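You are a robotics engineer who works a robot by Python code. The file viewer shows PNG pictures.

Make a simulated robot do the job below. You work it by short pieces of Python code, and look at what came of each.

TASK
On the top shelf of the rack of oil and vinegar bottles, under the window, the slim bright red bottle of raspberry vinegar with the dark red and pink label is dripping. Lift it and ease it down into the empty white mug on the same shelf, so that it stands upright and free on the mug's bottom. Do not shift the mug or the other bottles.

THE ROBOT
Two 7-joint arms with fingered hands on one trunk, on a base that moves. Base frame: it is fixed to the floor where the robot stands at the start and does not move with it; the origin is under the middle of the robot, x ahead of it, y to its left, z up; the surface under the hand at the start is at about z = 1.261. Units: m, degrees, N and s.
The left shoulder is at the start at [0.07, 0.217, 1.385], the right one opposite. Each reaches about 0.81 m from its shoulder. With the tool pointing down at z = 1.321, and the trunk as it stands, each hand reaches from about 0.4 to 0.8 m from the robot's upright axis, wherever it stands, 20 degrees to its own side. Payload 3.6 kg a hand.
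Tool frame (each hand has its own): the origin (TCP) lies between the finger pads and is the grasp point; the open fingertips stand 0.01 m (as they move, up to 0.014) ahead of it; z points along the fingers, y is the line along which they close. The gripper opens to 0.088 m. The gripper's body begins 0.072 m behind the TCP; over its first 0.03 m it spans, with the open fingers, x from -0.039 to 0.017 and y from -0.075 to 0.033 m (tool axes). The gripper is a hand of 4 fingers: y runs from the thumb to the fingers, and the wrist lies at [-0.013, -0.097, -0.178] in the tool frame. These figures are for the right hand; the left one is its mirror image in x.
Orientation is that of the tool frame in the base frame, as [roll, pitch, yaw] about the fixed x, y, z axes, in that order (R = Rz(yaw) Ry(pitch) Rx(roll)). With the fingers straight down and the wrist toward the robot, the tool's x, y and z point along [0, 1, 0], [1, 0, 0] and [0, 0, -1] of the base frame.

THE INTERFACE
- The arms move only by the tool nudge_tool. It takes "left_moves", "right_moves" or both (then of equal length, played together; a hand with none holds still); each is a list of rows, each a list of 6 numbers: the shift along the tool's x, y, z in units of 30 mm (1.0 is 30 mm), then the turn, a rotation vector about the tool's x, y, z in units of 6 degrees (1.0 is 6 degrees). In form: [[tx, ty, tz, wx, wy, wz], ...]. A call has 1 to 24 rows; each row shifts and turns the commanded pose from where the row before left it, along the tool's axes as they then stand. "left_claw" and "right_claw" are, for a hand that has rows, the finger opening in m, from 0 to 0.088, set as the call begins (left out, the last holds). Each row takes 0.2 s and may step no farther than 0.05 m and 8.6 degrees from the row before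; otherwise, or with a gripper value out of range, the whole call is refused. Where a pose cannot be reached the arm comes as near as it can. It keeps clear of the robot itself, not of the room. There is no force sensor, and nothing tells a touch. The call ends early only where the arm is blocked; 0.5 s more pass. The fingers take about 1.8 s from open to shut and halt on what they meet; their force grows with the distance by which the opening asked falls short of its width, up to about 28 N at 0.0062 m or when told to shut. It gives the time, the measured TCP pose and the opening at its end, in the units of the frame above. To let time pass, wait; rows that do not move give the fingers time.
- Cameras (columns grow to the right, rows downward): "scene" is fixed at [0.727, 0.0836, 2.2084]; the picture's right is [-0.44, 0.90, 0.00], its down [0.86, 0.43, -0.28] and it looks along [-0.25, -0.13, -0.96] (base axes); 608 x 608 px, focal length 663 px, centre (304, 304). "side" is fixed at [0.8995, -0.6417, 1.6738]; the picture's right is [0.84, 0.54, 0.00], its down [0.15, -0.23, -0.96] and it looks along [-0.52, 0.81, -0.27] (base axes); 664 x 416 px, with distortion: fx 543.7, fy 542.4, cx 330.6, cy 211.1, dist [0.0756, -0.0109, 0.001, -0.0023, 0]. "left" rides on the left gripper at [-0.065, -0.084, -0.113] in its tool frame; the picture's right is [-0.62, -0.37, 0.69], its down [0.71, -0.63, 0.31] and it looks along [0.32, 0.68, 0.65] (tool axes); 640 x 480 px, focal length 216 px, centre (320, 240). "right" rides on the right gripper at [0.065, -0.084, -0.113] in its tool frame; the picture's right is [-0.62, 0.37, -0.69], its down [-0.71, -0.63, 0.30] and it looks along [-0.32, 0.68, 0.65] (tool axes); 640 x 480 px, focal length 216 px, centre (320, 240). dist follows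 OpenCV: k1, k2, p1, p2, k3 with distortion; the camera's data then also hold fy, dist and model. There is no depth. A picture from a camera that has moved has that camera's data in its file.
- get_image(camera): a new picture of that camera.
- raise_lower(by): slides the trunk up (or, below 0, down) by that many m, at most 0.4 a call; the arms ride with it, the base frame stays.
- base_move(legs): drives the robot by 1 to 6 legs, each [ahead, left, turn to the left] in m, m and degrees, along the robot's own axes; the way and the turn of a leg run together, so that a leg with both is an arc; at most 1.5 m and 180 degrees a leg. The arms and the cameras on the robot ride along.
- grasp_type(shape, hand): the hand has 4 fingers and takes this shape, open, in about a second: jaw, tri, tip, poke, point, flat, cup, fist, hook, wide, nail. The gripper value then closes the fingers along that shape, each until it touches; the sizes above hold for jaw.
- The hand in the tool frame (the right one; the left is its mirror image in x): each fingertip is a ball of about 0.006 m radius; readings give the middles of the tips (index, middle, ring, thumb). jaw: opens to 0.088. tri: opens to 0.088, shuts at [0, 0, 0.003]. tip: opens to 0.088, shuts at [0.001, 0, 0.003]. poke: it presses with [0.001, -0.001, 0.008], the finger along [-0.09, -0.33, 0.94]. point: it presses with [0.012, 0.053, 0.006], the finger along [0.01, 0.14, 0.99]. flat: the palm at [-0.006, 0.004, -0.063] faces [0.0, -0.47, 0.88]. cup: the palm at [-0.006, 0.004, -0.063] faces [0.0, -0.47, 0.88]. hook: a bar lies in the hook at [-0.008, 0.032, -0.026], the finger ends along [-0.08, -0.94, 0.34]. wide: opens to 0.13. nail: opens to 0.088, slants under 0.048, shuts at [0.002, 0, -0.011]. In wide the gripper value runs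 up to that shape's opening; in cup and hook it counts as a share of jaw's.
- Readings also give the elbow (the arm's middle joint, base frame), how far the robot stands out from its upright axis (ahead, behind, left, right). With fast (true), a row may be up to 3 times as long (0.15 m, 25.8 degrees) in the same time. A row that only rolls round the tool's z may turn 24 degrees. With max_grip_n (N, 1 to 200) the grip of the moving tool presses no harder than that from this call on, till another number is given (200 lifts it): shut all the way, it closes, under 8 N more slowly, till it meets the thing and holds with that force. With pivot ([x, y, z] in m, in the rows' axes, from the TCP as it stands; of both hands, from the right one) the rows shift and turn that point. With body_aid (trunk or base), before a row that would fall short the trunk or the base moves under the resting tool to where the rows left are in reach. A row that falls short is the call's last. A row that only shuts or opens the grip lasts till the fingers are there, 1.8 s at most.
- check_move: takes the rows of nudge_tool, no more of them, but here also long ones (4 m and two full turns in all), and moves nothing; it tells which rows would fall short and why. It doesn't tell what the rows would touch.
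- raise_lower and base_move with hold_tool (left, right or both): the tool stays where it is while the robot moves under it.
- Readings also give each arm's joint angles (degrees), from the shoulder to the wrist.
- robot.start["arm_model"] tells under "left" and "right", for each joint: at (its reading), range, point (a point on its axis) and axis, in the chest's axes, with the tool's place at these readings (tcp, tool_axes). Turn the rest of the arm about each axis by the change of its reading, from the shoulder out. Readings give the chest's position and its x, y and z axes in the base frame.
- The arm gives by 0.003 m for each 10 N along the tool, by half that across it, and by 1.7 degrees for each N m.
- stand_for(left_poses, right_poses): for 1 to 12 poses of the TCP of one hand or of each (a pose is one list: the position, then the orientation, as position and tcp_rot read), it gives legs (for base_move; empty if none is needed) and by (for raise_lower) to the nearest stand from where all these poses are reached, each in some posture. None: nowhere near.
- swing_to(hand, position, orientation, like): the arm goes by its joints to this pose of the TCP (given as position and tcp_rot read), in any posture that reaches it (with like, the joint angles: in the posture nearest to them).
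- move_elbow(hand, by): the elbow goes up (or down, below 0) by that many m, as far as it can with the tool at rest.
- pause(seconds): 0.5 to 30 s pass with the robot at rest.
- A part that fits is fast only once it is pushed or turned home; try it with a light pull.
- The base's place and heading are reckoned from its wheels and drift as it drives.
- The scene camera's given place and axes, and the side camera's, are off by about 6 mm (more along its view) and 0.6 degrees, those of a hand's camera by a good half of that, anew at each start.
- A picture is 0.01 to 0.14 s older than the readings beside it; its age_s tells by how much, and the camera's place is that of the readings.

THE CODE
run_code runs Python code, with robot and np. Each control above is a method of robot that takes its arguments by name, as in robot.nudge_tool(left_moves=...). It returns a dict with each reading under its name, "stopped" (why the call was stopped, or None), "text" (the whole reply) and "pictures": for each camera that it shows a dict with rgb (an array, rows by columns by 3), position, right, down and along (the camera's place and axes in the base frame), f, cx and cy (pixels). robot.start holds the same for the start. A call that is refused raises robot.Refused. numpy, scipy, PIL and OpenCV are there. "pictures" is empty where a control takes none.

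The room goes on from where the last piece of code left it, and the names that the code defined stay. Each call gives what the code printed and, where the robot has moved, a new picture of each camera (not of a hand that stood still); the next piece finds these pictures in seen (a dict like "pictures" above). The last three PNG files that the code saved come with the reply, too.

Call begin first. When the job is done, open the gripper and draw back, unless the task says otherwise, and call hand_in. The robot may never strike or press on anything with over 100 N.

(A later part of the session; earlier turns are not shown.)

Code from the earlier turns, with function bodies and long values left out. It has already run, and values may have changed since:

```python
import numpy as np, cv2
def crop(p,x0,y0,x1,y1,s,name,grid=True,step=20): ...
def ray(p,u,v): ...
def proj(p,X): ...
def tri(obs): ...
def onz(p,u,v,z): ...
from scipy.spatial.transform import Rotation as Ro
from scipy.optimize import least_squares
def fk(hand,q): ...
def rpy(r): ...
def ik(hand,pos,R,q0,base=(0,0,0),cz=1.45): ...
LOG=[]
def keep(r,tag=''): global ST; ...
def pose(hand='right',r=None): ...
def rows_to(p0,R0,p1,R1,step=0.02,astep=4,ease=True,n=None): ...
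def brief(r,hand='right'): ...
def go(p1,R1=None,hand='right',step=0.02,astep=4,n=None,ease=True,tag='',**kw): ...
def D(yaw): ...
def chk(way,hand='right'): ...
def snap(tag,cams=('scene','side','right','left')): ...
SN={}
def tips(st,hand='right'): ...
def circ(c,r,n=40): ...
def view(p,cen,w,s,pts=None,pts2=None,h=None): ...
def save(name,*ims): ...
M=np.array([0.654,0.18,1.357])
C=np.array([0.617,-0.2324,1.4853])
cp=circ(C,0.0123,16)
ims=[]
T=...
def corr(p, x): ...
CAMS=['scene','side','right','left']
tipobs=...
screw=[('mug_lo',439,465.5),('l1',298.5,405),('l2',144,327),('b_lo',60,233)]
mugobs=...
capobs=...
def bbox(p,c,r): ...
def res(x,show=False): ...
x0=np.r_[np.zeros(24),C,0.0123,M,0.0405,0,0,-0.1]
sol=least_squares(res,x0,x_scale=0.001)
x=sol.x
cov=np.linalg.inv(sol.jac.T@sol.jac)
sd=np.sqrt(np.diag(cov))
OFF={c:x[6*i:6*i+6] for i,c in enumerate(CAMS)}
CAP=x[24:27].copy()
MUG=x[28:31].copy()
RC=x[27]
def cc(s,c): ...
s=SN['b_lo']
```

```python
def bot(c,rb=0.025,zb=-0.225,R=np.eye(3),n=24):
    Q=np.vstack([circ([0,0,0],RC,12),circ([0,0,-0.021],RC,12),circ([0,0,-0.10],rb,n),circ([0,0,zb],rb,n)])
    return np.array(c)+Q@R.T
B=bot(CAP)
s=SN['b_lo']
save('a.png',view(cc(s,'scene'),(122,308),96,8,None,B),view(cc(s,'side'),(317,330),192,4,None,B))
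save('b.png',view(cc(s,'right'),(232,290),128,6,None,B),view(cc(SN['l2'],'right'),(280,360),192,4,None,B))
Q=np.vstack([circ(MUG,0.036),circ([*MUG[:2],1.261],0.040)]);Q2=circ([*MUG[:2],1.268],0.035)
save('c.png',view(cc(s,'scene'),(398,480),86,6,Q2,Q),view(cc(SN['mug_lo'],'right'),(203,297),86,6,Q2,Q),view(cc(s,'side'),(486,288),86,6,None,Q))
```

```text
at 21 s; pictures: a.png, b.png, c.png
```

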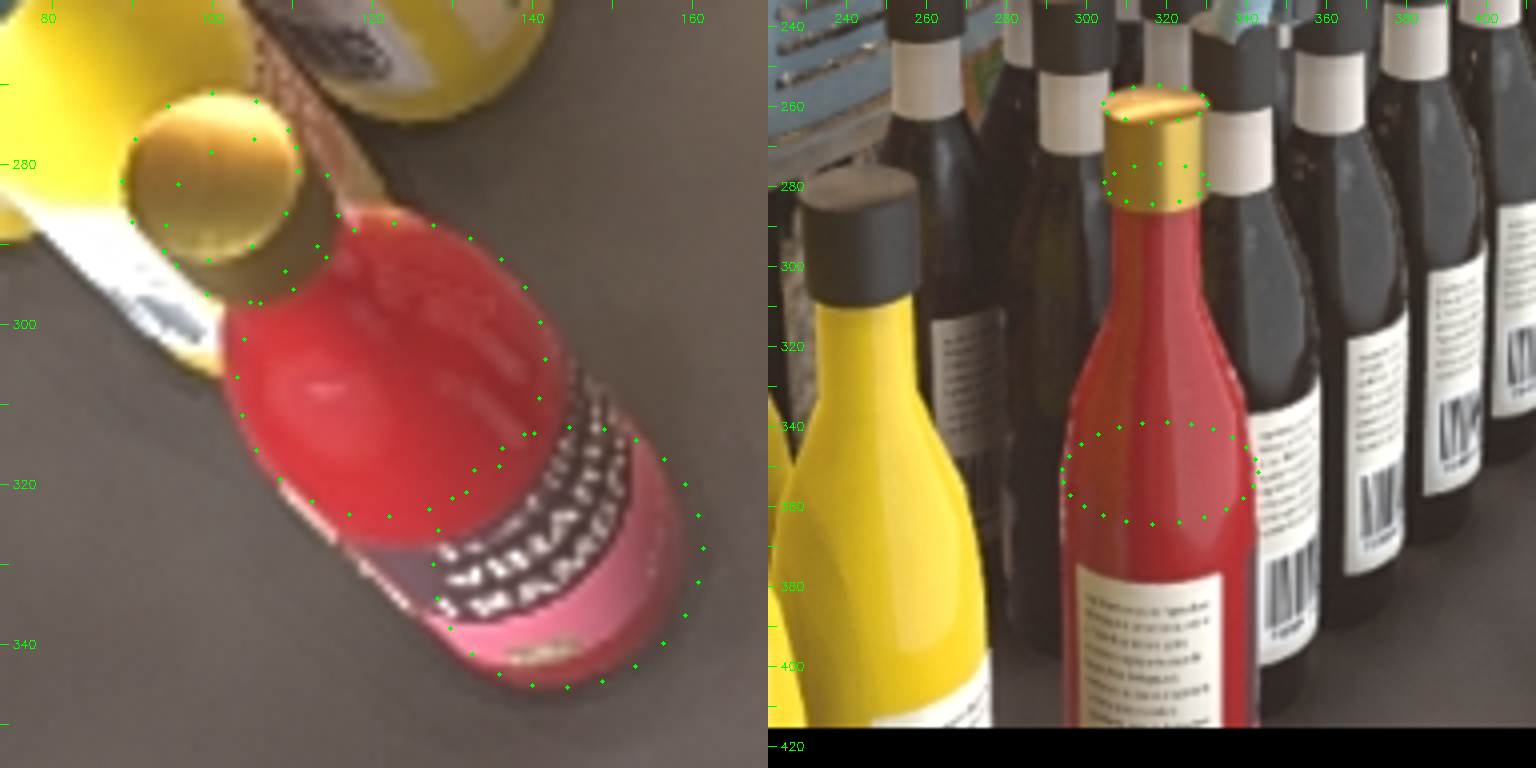

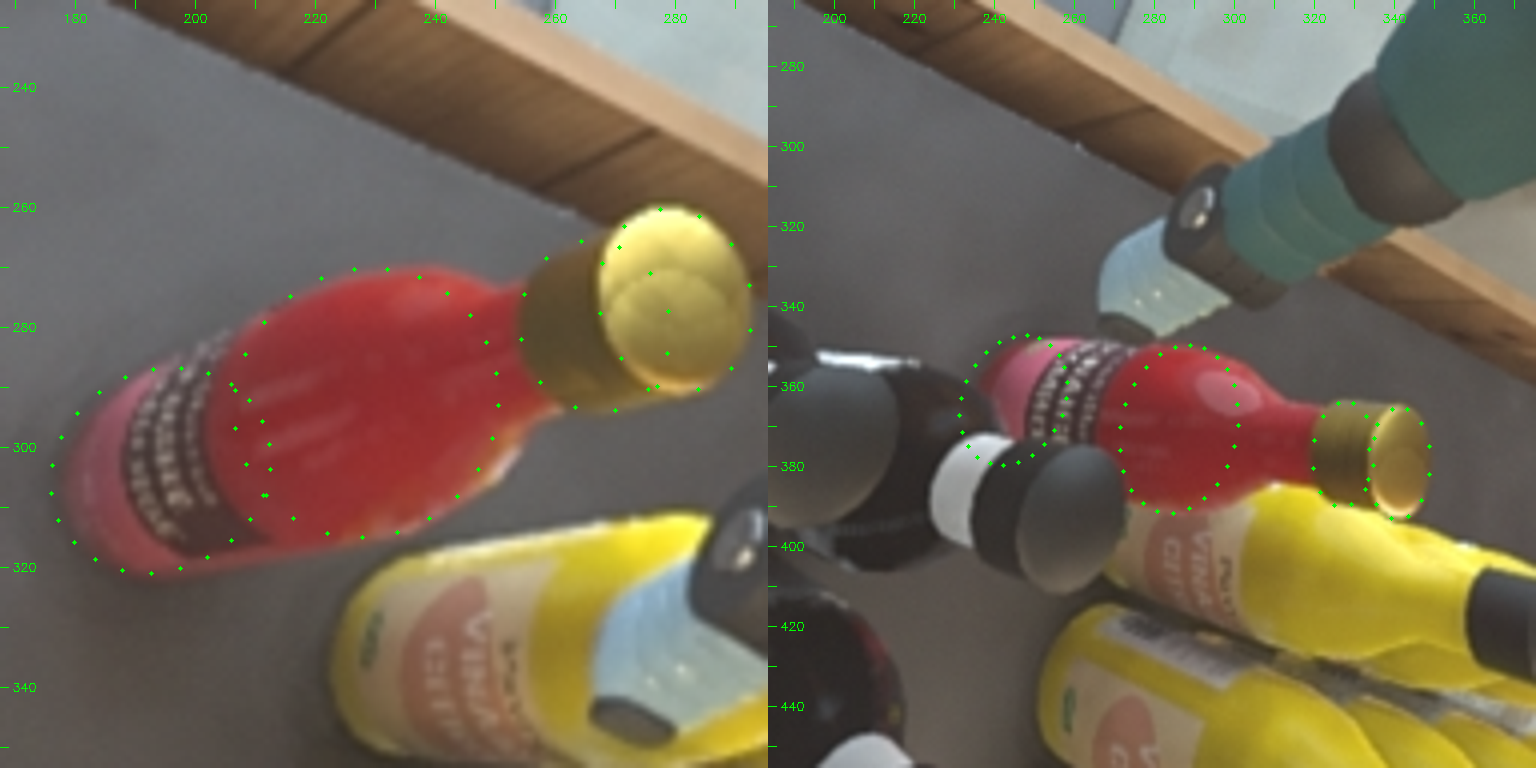

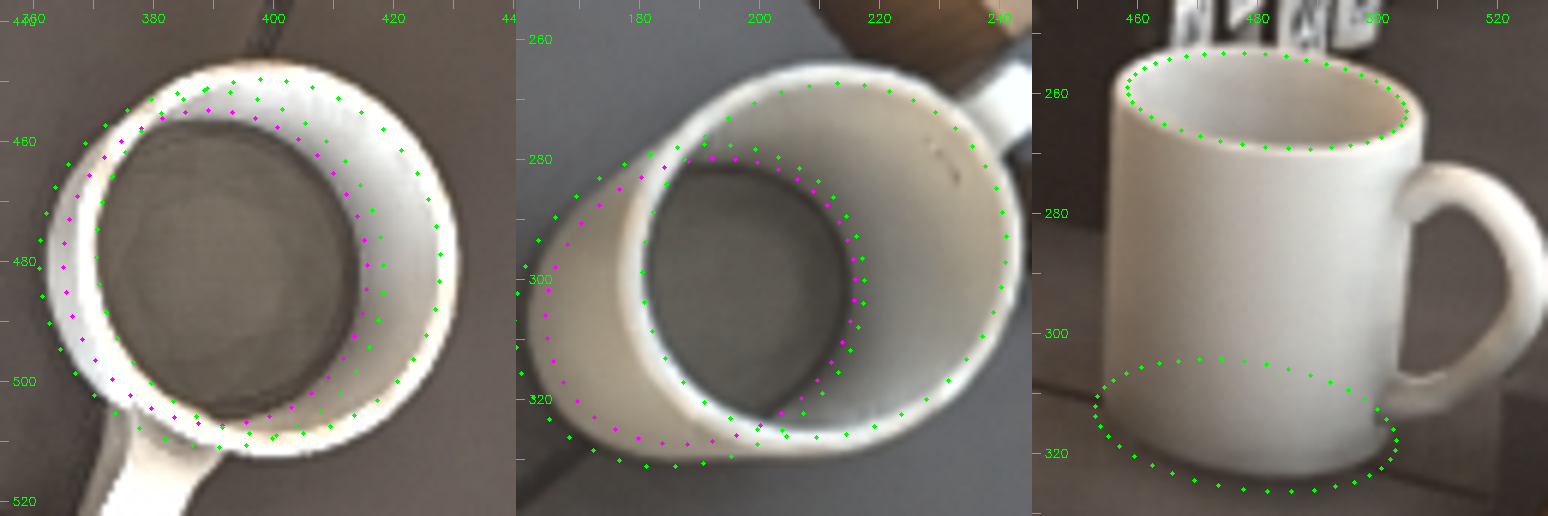

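```python
targ=[((0.654,0.18,1.60),100),((0.654,0.18,1.54),100),((0.665,0.05,1.56),90),((0.665,-0.10,1.56),78),((0.617,-0.232,1.58),70),((0.617,-0.232,1.525),70)]
L=[l[1] for l in LOG][1:]
pc,Rc=pose('right',L[0]);E=[np.zeros(6)]
for (t,yw),a,b in zip(targ,L[:-1],L[1:]):
    pa,Ra=pose('right',a);pb,Rb=pose('right',b)
    pc=pc+Rc@Ra.T@(np.array(t)-pa);Rc=Rc@Ra.T@D(yw)
    e=np.r_[(pb-pc)*1000,np.degrees(Ro.from_matrix(Rb@Rc.T).as_rotvec())];E.append(e);print(e.round(2))
E=np.array(E);m=E.mean(0);print(m.round(2),E.std(0).round(2))
print(pc+m[:3]/1000,Ro.from_matrix(Ro.from_rotvec(np.radians(m[3:])).as_matrix()@Rc).as_euler('xyz',degrees=True))
```

```text
[ 1.3   1.7   0.6  -0.12  0.08 -0.2 ]
[ 1.91 -0.42 -1.29 -0.39 -0.07  0.1 ]
[ 2.9   1.85  0.8  -0.09 -0.07  0.2 ]
[ 1.74 -0.16 -2.56  0.14  0.08  0.1 ]
[ 2.9   1.2  -0.52  0.02  0.02  0.3 ]
[ 0.68  0.41  0.18 -0.28 -0.19  0.  ]
[ 1.63  0.65 -0.4  -0.1  -0.02  0.07] [1.   0.85 1.1  0.17 0.09 0.15]
[ 0.61575033 -0.23255713  1.52511879] [1.79918217e+02 9.62047148e-02 6.97713286e+01]
at 21 s; pictures: none, as the robot has not moved
```

```python
CMD=[pc+m[:3]/1000,Ro.from_rotvec(np.radians(m[3:])).as_matrix()@Rc]
def mv(p1,R1=None,step=0.02,astep=4,n=None,ease=True,**kw):
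    p0,R0=CMD
    if R1 is None:R1=R0
    rows=rows_to(p0,R0,p1,R1,step,astep,ease,n)
    for i in range(0,len(rows),24):
        r=keep(robot.nudge_tool(right_moves=rows[i:i+24],**kw))
        if r['stopped']: print(r['text']);raise RuntimeError('stopped')
    CMD[0]=np.array(p1,float);CMD[1]=R1
    brief(r);print('   err mm',((np.array(r['right_position'])-CMD[0])*1000).round(1));return r
r=mv((CAP[0]-0.0005,CAP[1],1.505),D(70),step=0.01,right_claw=0.06)
s=snap('pre1')
r=mv((CAP[0]-0.0005,CAP[1],1.472),D(70),step=0.008)
s=snap('pre2');T=tips(s['st']);print(s['st']['right_fingertips'])
save('a.png',view(cc(s,'scene'),(110,285),96,8,T,B),view(cc(s,'side'),(317,260),128,6,T,B))
save('b.png',view(cc(s,'right'),(320,280),160,6,T,B))
```

```text
t 21.9 stopped None [0.6188, -0.2306, 1.5057] [180.0, -0.2, 69.9] grip 0.0549 q [118.1, 61.8, -87.2, 79.5, -104.0, 89.5, -145.5] chest [0.0427, 0.168, 1.4462]
   err mm [0.2 0.5 0.7]
t 23.7 stopped None [0.6197, -0.2312, 1.4717] [180.0, -0.2, 69.9] grip 0.0612 q [115.0, 65.2, -88.0, 84.4, -104.9, 86.3, -143.2] chest [0.0428, 0.168, 1.4461]
   err mm [ 1.1 -0.1 -0.3]
[[0.0075, 0.036, 0.0038], [-0.0074, 0.0347, 0.0033], [-0.0209, -0.006, -0.0464], [0.0007, -0.0372, 0.0032]]
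at 24 s; pictures: scene, right, side, a.png, b.png
```

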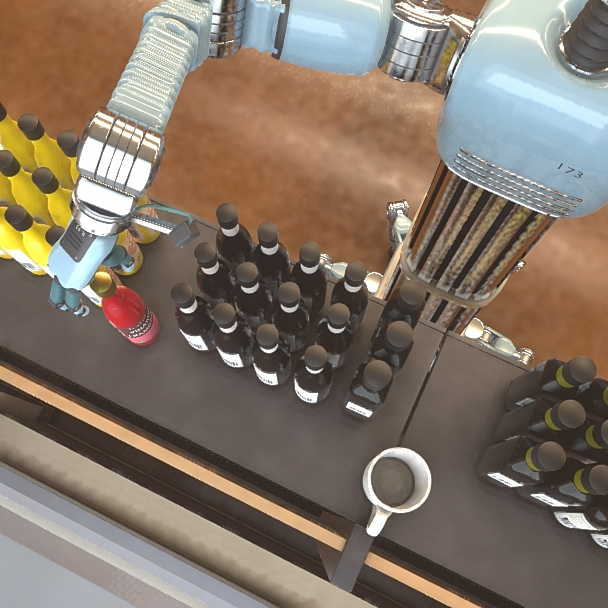

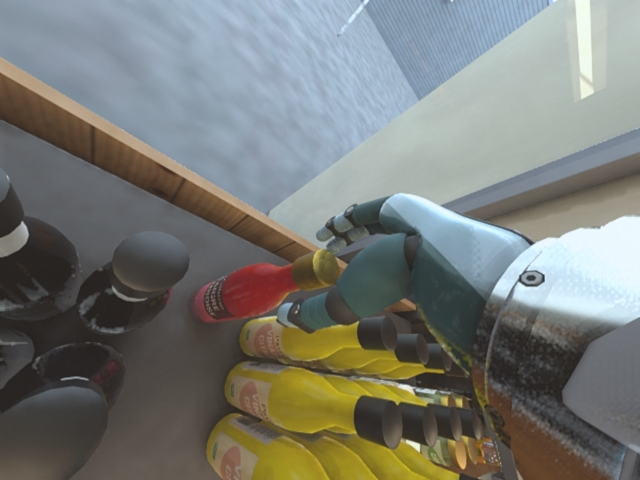

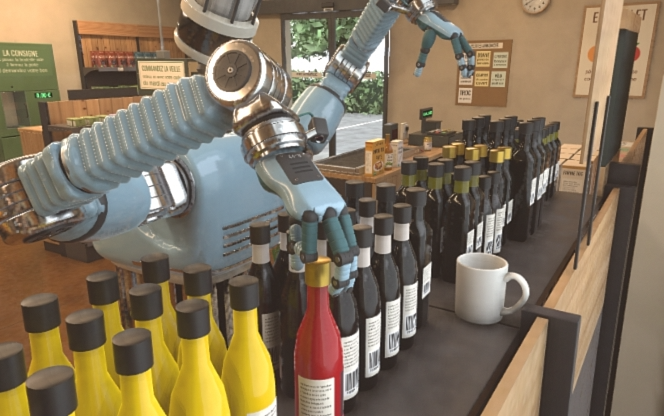

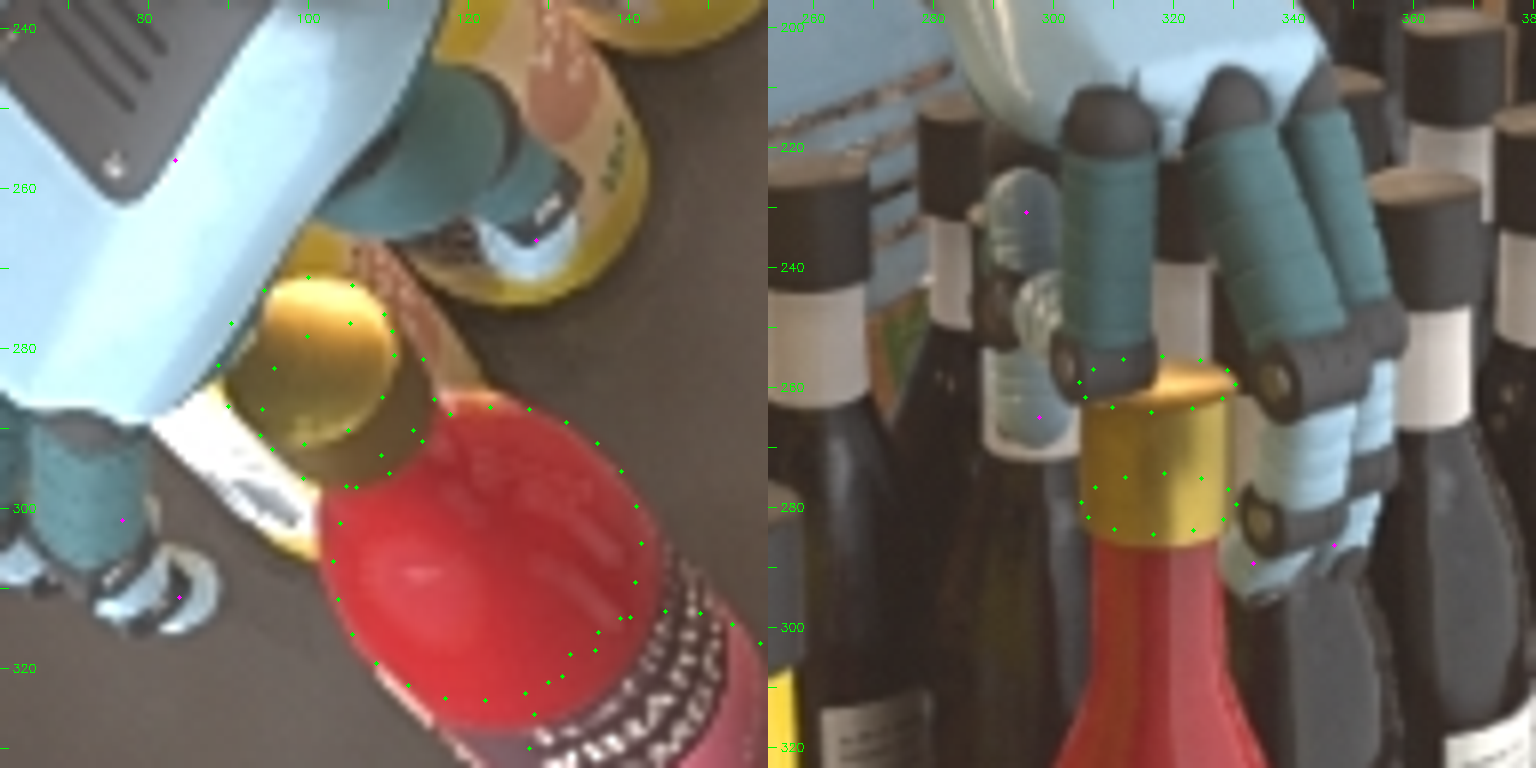

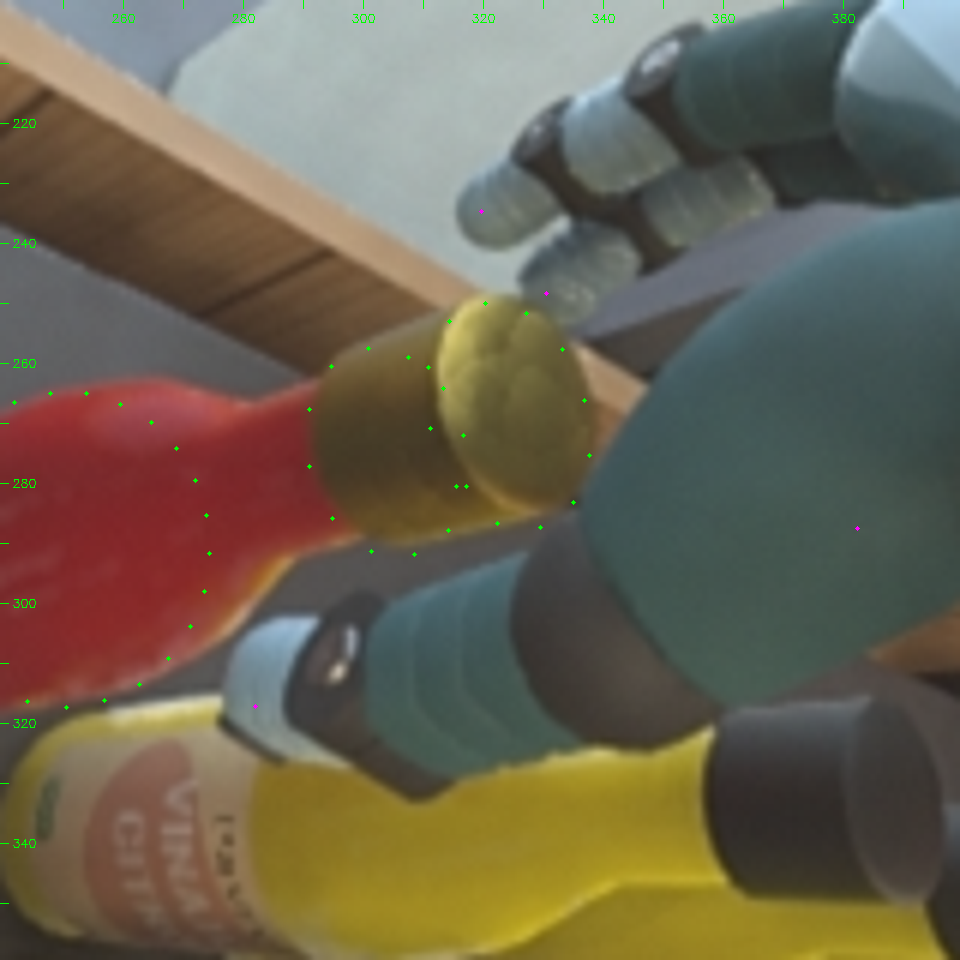

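```python
Z=[[0,0,0,0,0,0]]
r=mv((CAP[0]-0.0005,CAP[1],1.473),D(70),n=2)
r=keep(robot.nudge_tool(right_moves=Z*4,right_claw=0.036));brief(r);print(r['right_fingertips'])
s=snap('pre3');T=tips(s['st']);print(T.round(4),CAP)
save('a.png',view(cc(s,'scene'),(105,285),76,10,T,B),view(cc(s,'side'),(317,270),76,10,T,B))
save('b.png',view(cc(s,'right'),(315,275),100,8,T,B))
```

```text
t 24.5 stopped None [0.6191, -0.2303, 1.4735] [-179.9, 0.0, 70.0] grip 0.0612 q [115.1, 65.0, -87.9, 84.1, -104.8, 86.5, -143.3] chest [0.0428, 0.1681, 1.4461]
   err mm [0.5 0.8 0.5]
t 26.3 stopped None [0.6188, -0.2306, 1.4735] [-179.9, 0.0, 70.0] grip 0.0346 q [115.0, 65.0, -87.9, 84.1, -104.8, 86.5, -143.3] chest [0.0426, 0.168, 1.4461]
[[0.0062, 0.0247, 0.0038], [-0.0066, 0.0238, 0.0029], [-0.0215, -0.0057, -0.0466], [-0.0003, -0.0247, 0.0032]]
[[ 0.6441 -0.2332  1.4697]
 [ 0.6389 -0.2449  1.4706]
 [ 0.6062 -0.2489  1.5201]
 [ 0.5955 -0.2224  1.4703]] [ 0.61910301 -0.23112271  1.48586176]
at 26 s; pictures: scene, right, side, a.png, b.png
```

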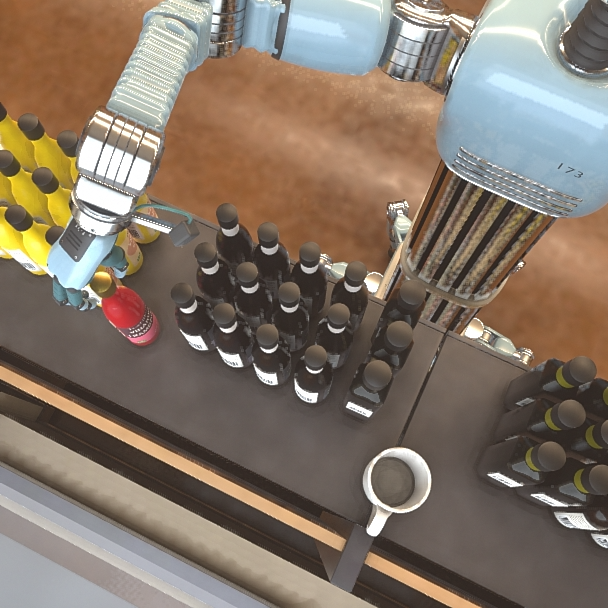

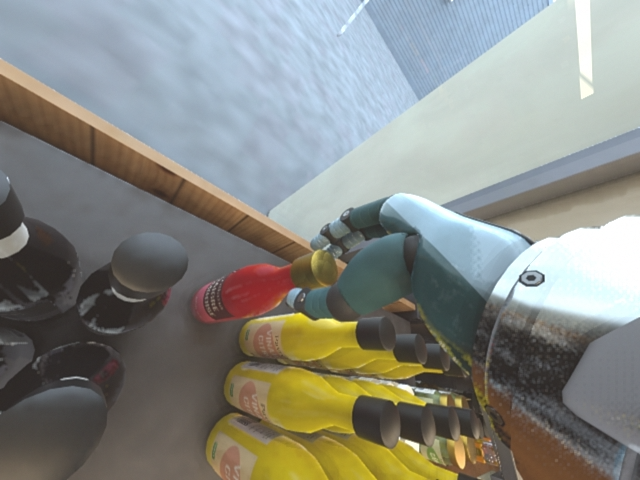

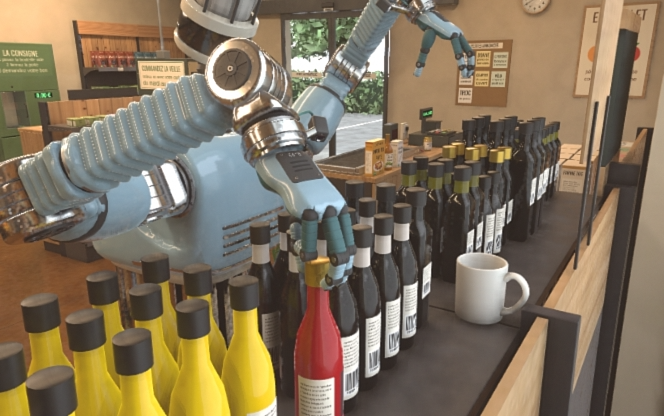

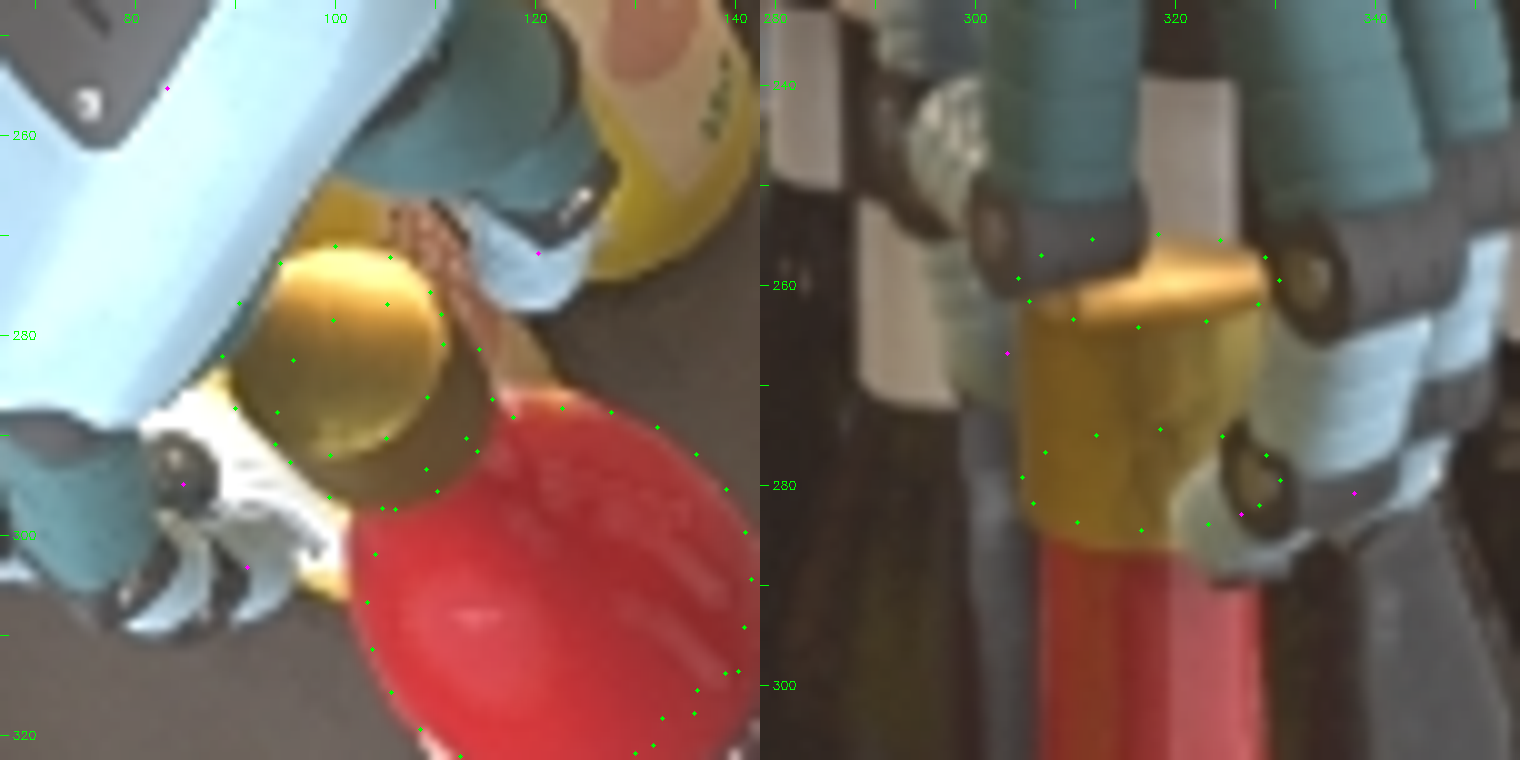

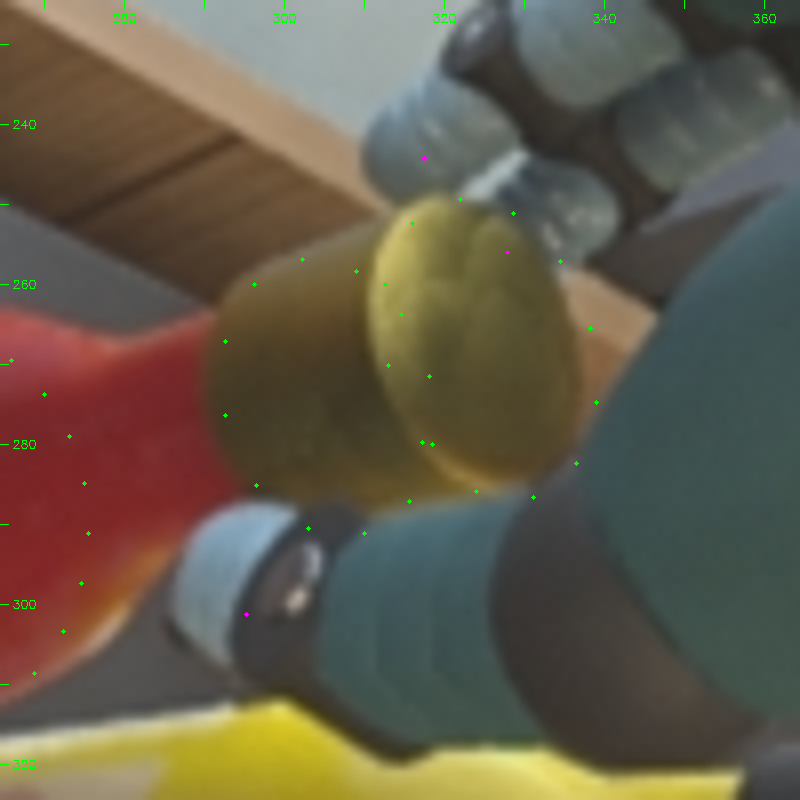

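```python
r=keep(robot.nudge_tool(right_moves=Z*5,right_claw=0.0,max_grip_n=5));brief(r);print(r['right_fingertips'])
s=snap('g1')
r=keep(robot.nudge_tool(right_moves=Z*5,right_claw=0.0,max_grip_n=22));brief(r);print(r['right_fingertips'])
s=snap('g2');T=tips(s['st']);print(T.round(4),CAP)
save('a.png',view(cc(s,'scene'),(120,305),96,8,T,B),view(cc(s,'side'),(317,320),192,4,T,B))
save('b.png',view(cc(SN['g1'],'right'),(270,280),190,4,T,B),view(cc(s,'right'),(270,280),190,4,T,B))
```

```text
t 28.2 stopped None [0.619, -0.2304, 1.4734] [-179.9, 0.0, 70.0] grip 0.0175 q [115.0, 65.0, -87.9, 84.1, -104.8, 86.5, -143.2] chest [0.0428, 0.1681, 1.4461]
[[0.0082, 0.0134, 0.0037], [-0.0072, 0.0137, 0.0028], [-0.0212, -0.0054, -0.0504], [0.0001, -0.0177, 0.0032]]
t 29.3 stopped None [0.6191, -0.2303, 1.4733] [179.9, -0.1, 70.0] grip 0.015 q [115.0, 65.1, -87.9, 84.2, -104.8, 86.4, -143.3] chest [0.0427, 0.1681, 1.4461]
[[0.0068, 0.0126, 0.0041], [-0.0075, 0.0148, 0.0029], [-0.0204, -0.0031, -0.0551], [0.0001, -0.0158, 0.0023]]
[[ 0.6333 -0.2282  1.4692]
 [ 0.6304 -0.2424  1.4704]
 [ 0.6091 -0.2485  1.5284]
 [ 0.6043 -0.2248  1.471 ]] [ 0.61910301 -0.23112271  1.48586176]
at 29 s; pictures: scene, right, side, a.png, b.png
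```

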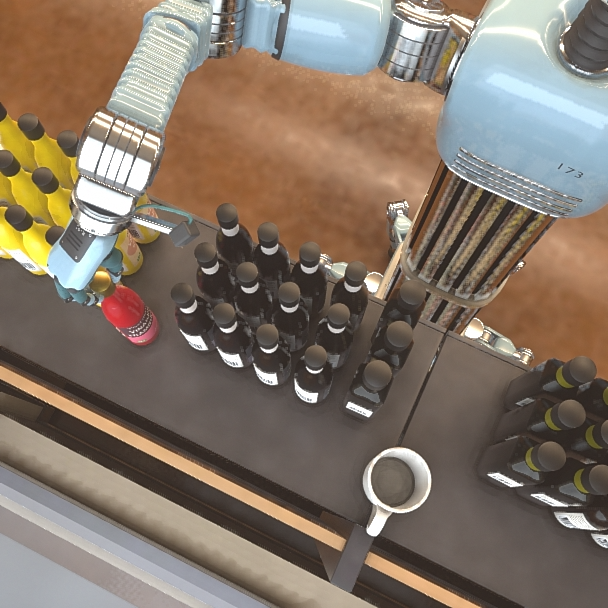

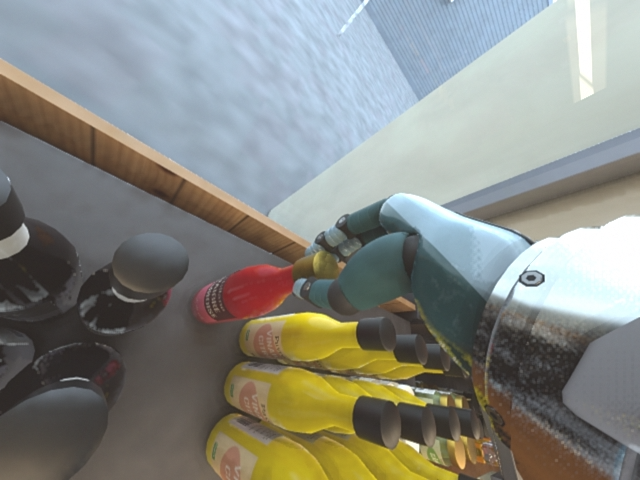

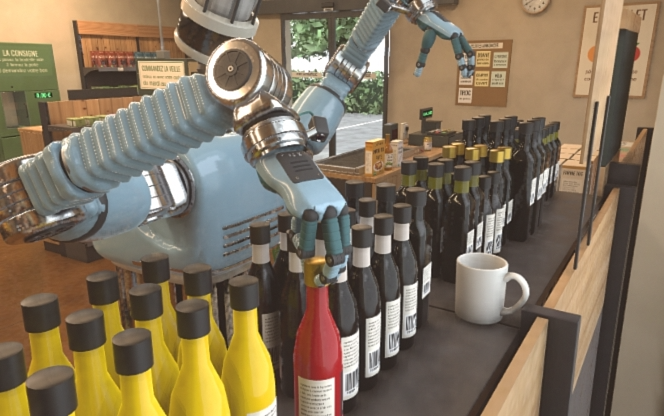

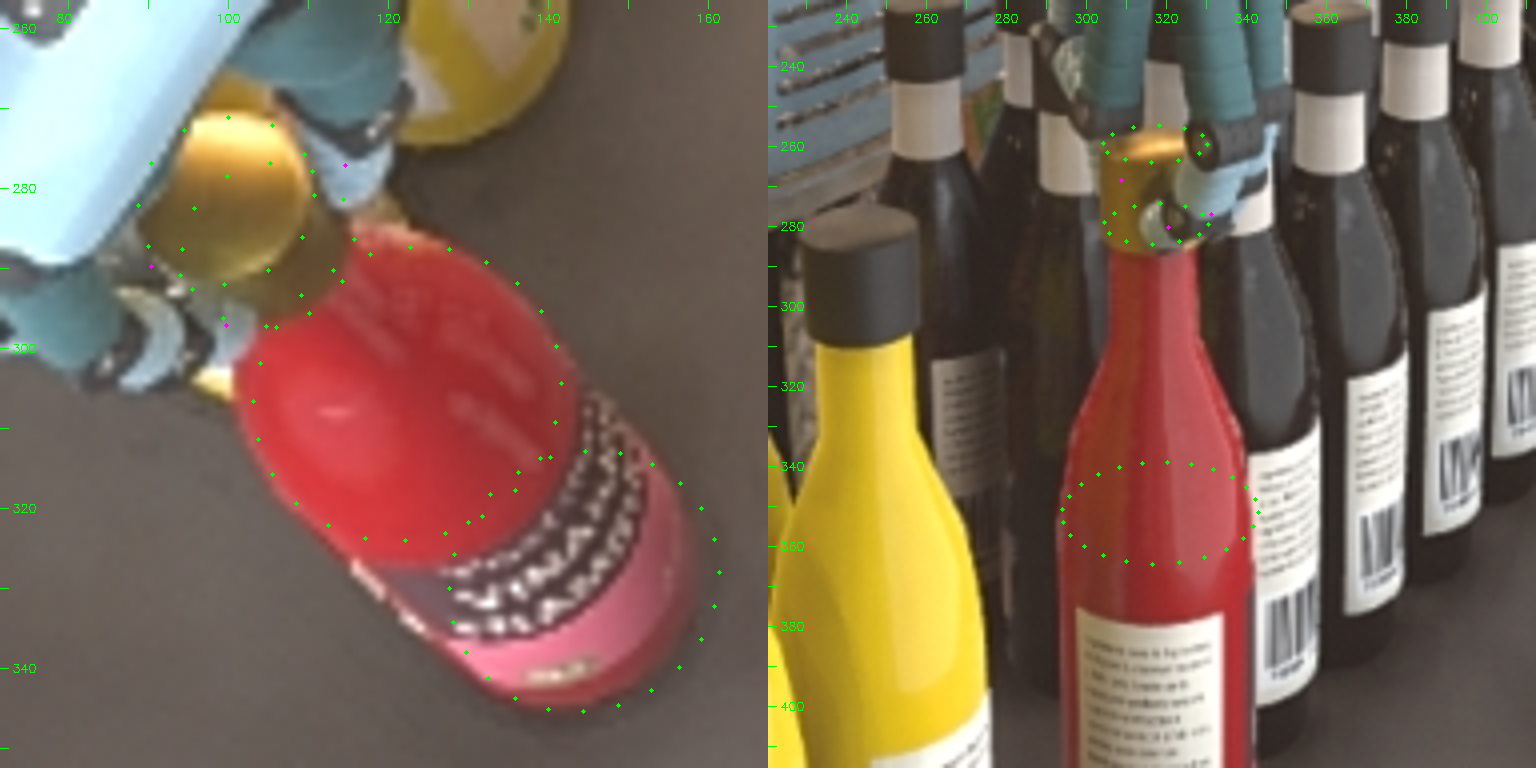

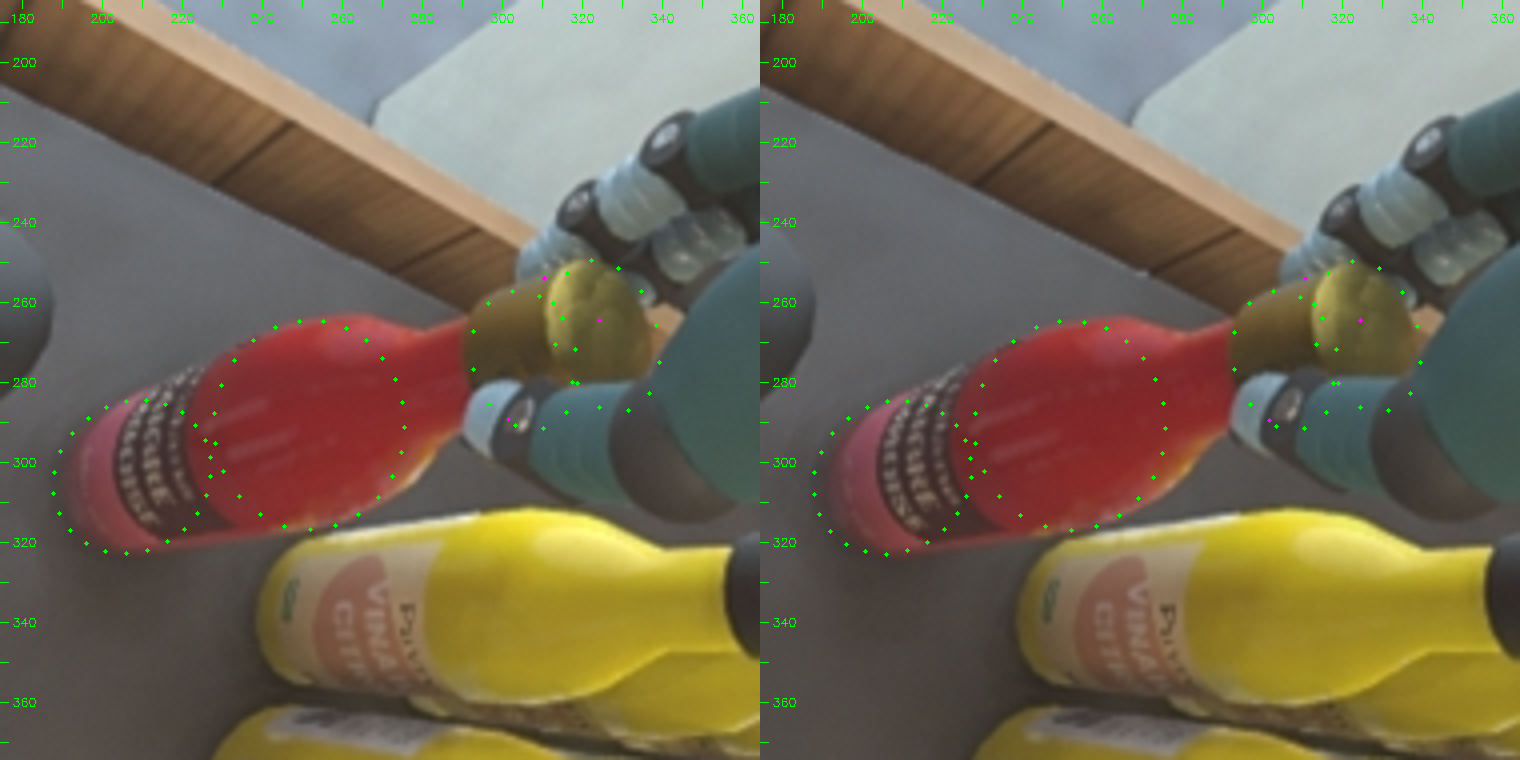

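```python
G0=(CMD[0].copy(),CMD[1].copy())
capT=G0[1].T@(CAP-G0[0]);RbT=G0[1].T
def bot_now(st=None):
    p,R=(CMD if st is None else pose('right',st))
    return bot(p+R@capT,R=R@RbT)
r=mv(CMD[0]+[0,0,0.012],n=5);print(r['right_fingertips'])
r=keep(robot.pause(seconds=1.0))
s=snap('lift1');Bn=bot_now();print(s['st']['right_fingertips'])
save('a.png',view(cc(s,'scene'),(115,302),96,8,None,Bn),view(cc(s,'side'),(317,320),192,4,None,Bn))
save('b.png',view(cc(SN['g2'],'right'),(270,280),190,4,None,B),view(cc(s,'right'),(270,280),190,4,None,Bn))
```

```text
t 30.5 stopped None [0.6195, -0.2304, 1.4861] [179.9, -0.1, 70.0] grip 0.0142 q [115.9, 63.7, -87.2, 82.3, -104.6, 87.7, -144.2] chest [0.0429, 0.168, 1.4462]
   err mm [0.9 0.7 1.1]
[[0.0063, 0.0097, 0.0029], [-0.0071, 0.0142, 0.0028], [-0.0204, -0.0031, -0.0551], [0.001, -0.0159, 0.0021]]
[[0.0072, 0.0101, 0.0035], [-0.0063, 0.0145, 0.0027], [-0.0204, -0.0031, -0.0551], [-0.0009, -0.0158, 0.0016]]
at 32 s; pictures: scene, right, side, a.png, b.png
```

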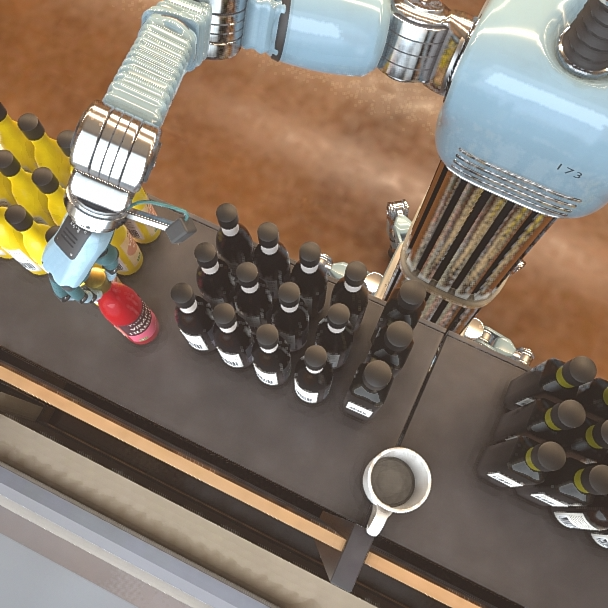

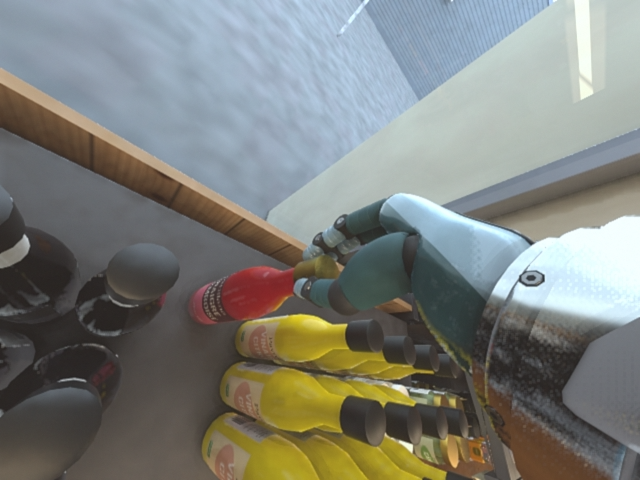

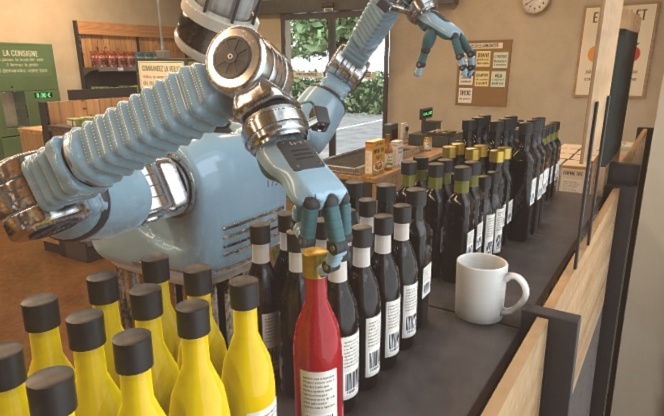

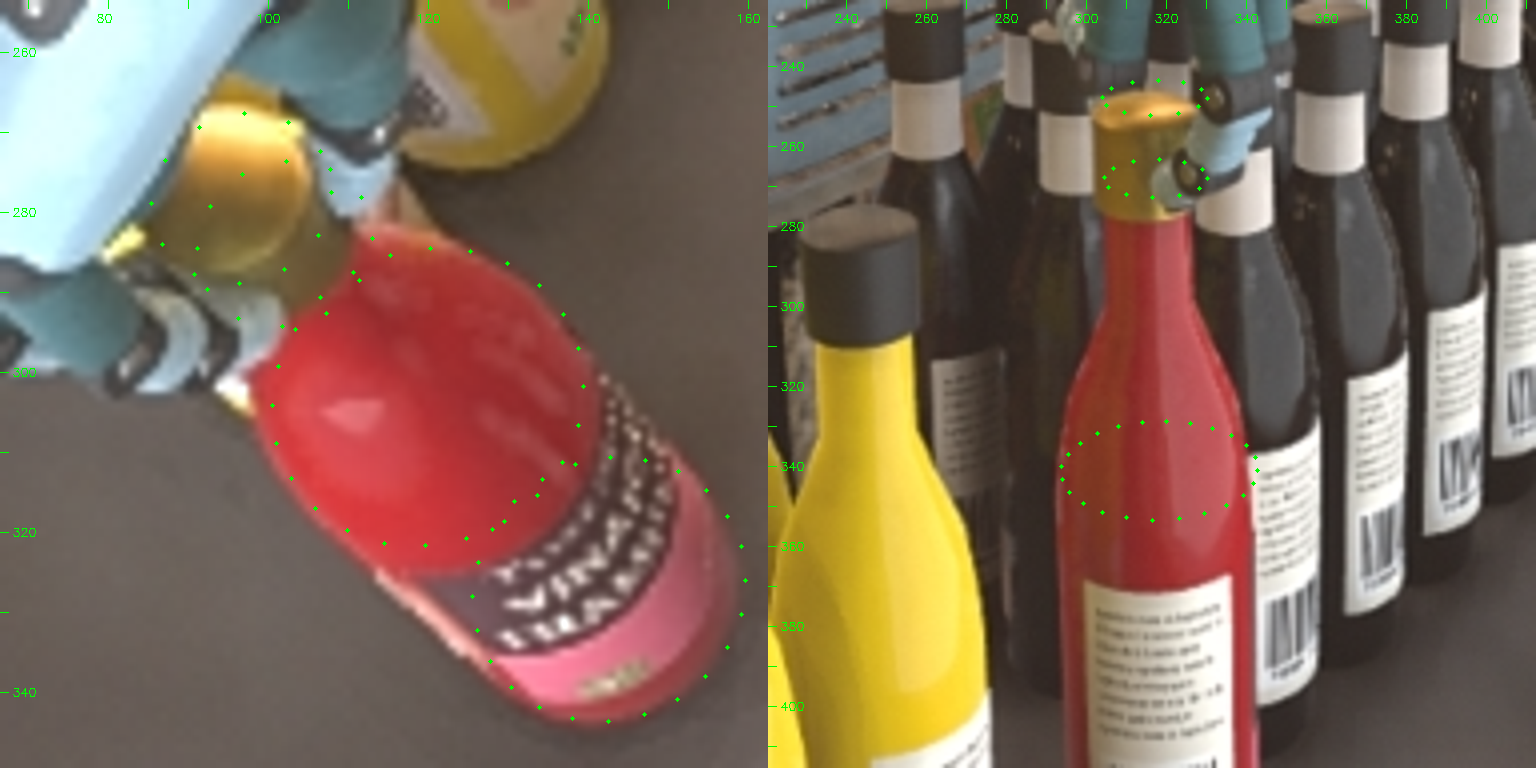

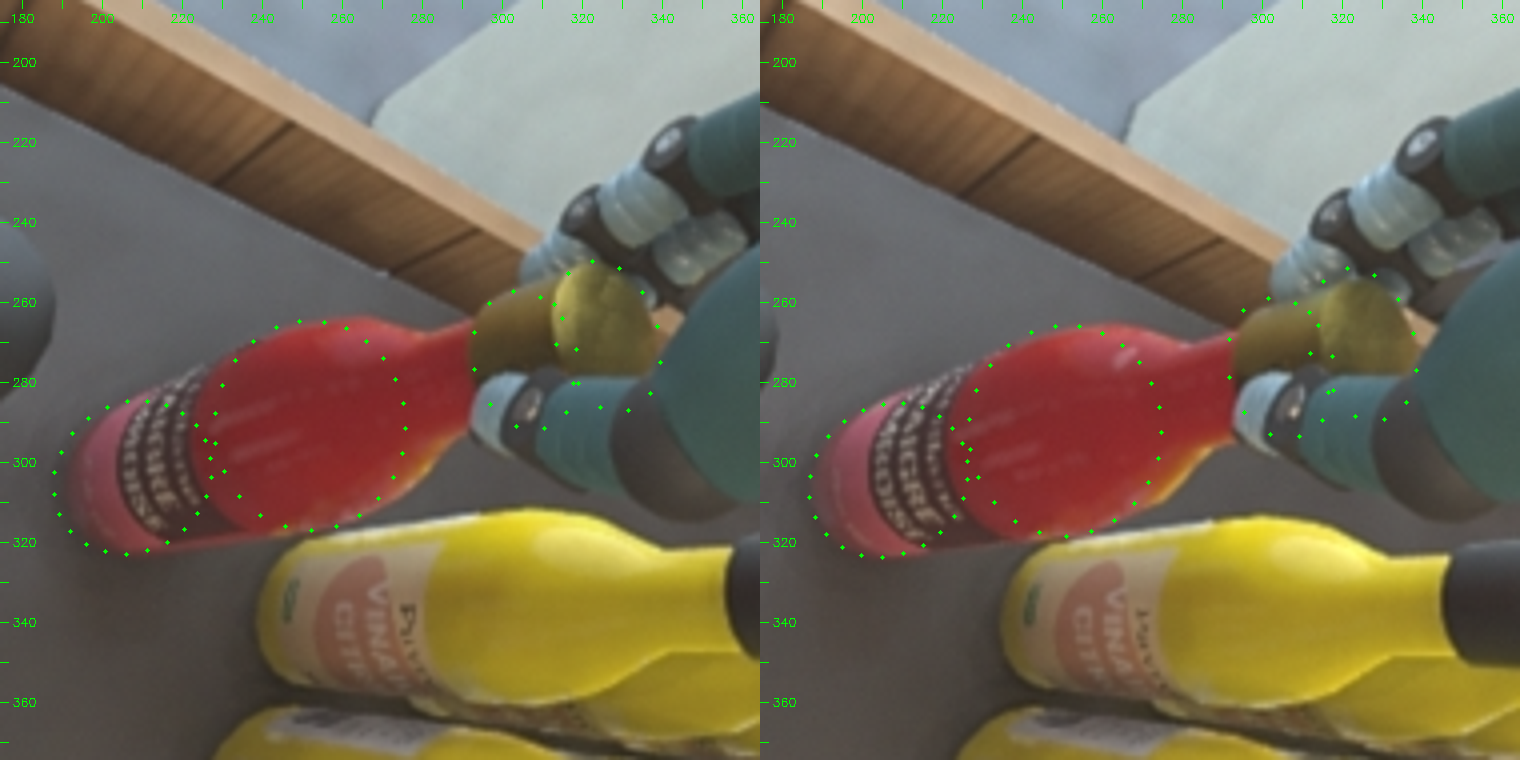

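```python
r=keep(robot.pause(seconds=5.0));print(r['right_fingertips'],r['right_grip_width'])
s=snap('lift2');print(s['st']['right_fingertips'])
save('a.png',view(cc(SN['lift1'],'side'),(317,320),96,5,None,Bn,h=192),view(cc(s,'side'),(317,320),96,5,None,Bn,h=192))
save('b.png',view(cc(SN['lift1'],'right'),(270,280),190,4,None,Bn),view(cc(s,'right'),(270,280),190,4,None,Bn))
```

```text
[[0.0058, -0.0014, 0.0023], [-0.0081, 0.0018, 0.0023], [-0.0216, -0.006, -0.0492], [-0.0024, -0.0002, 0.0005]] 0.0002
[[0.0058, -0.0014, 0.0023], [-0.0081, 0.0018, 0.0023], [-0.0216, -0.006, -0.0492], [-0.0024, -0.0002, 0.0005]]
at 37 s; pictures: scene, right, side, a.png, b.png
```

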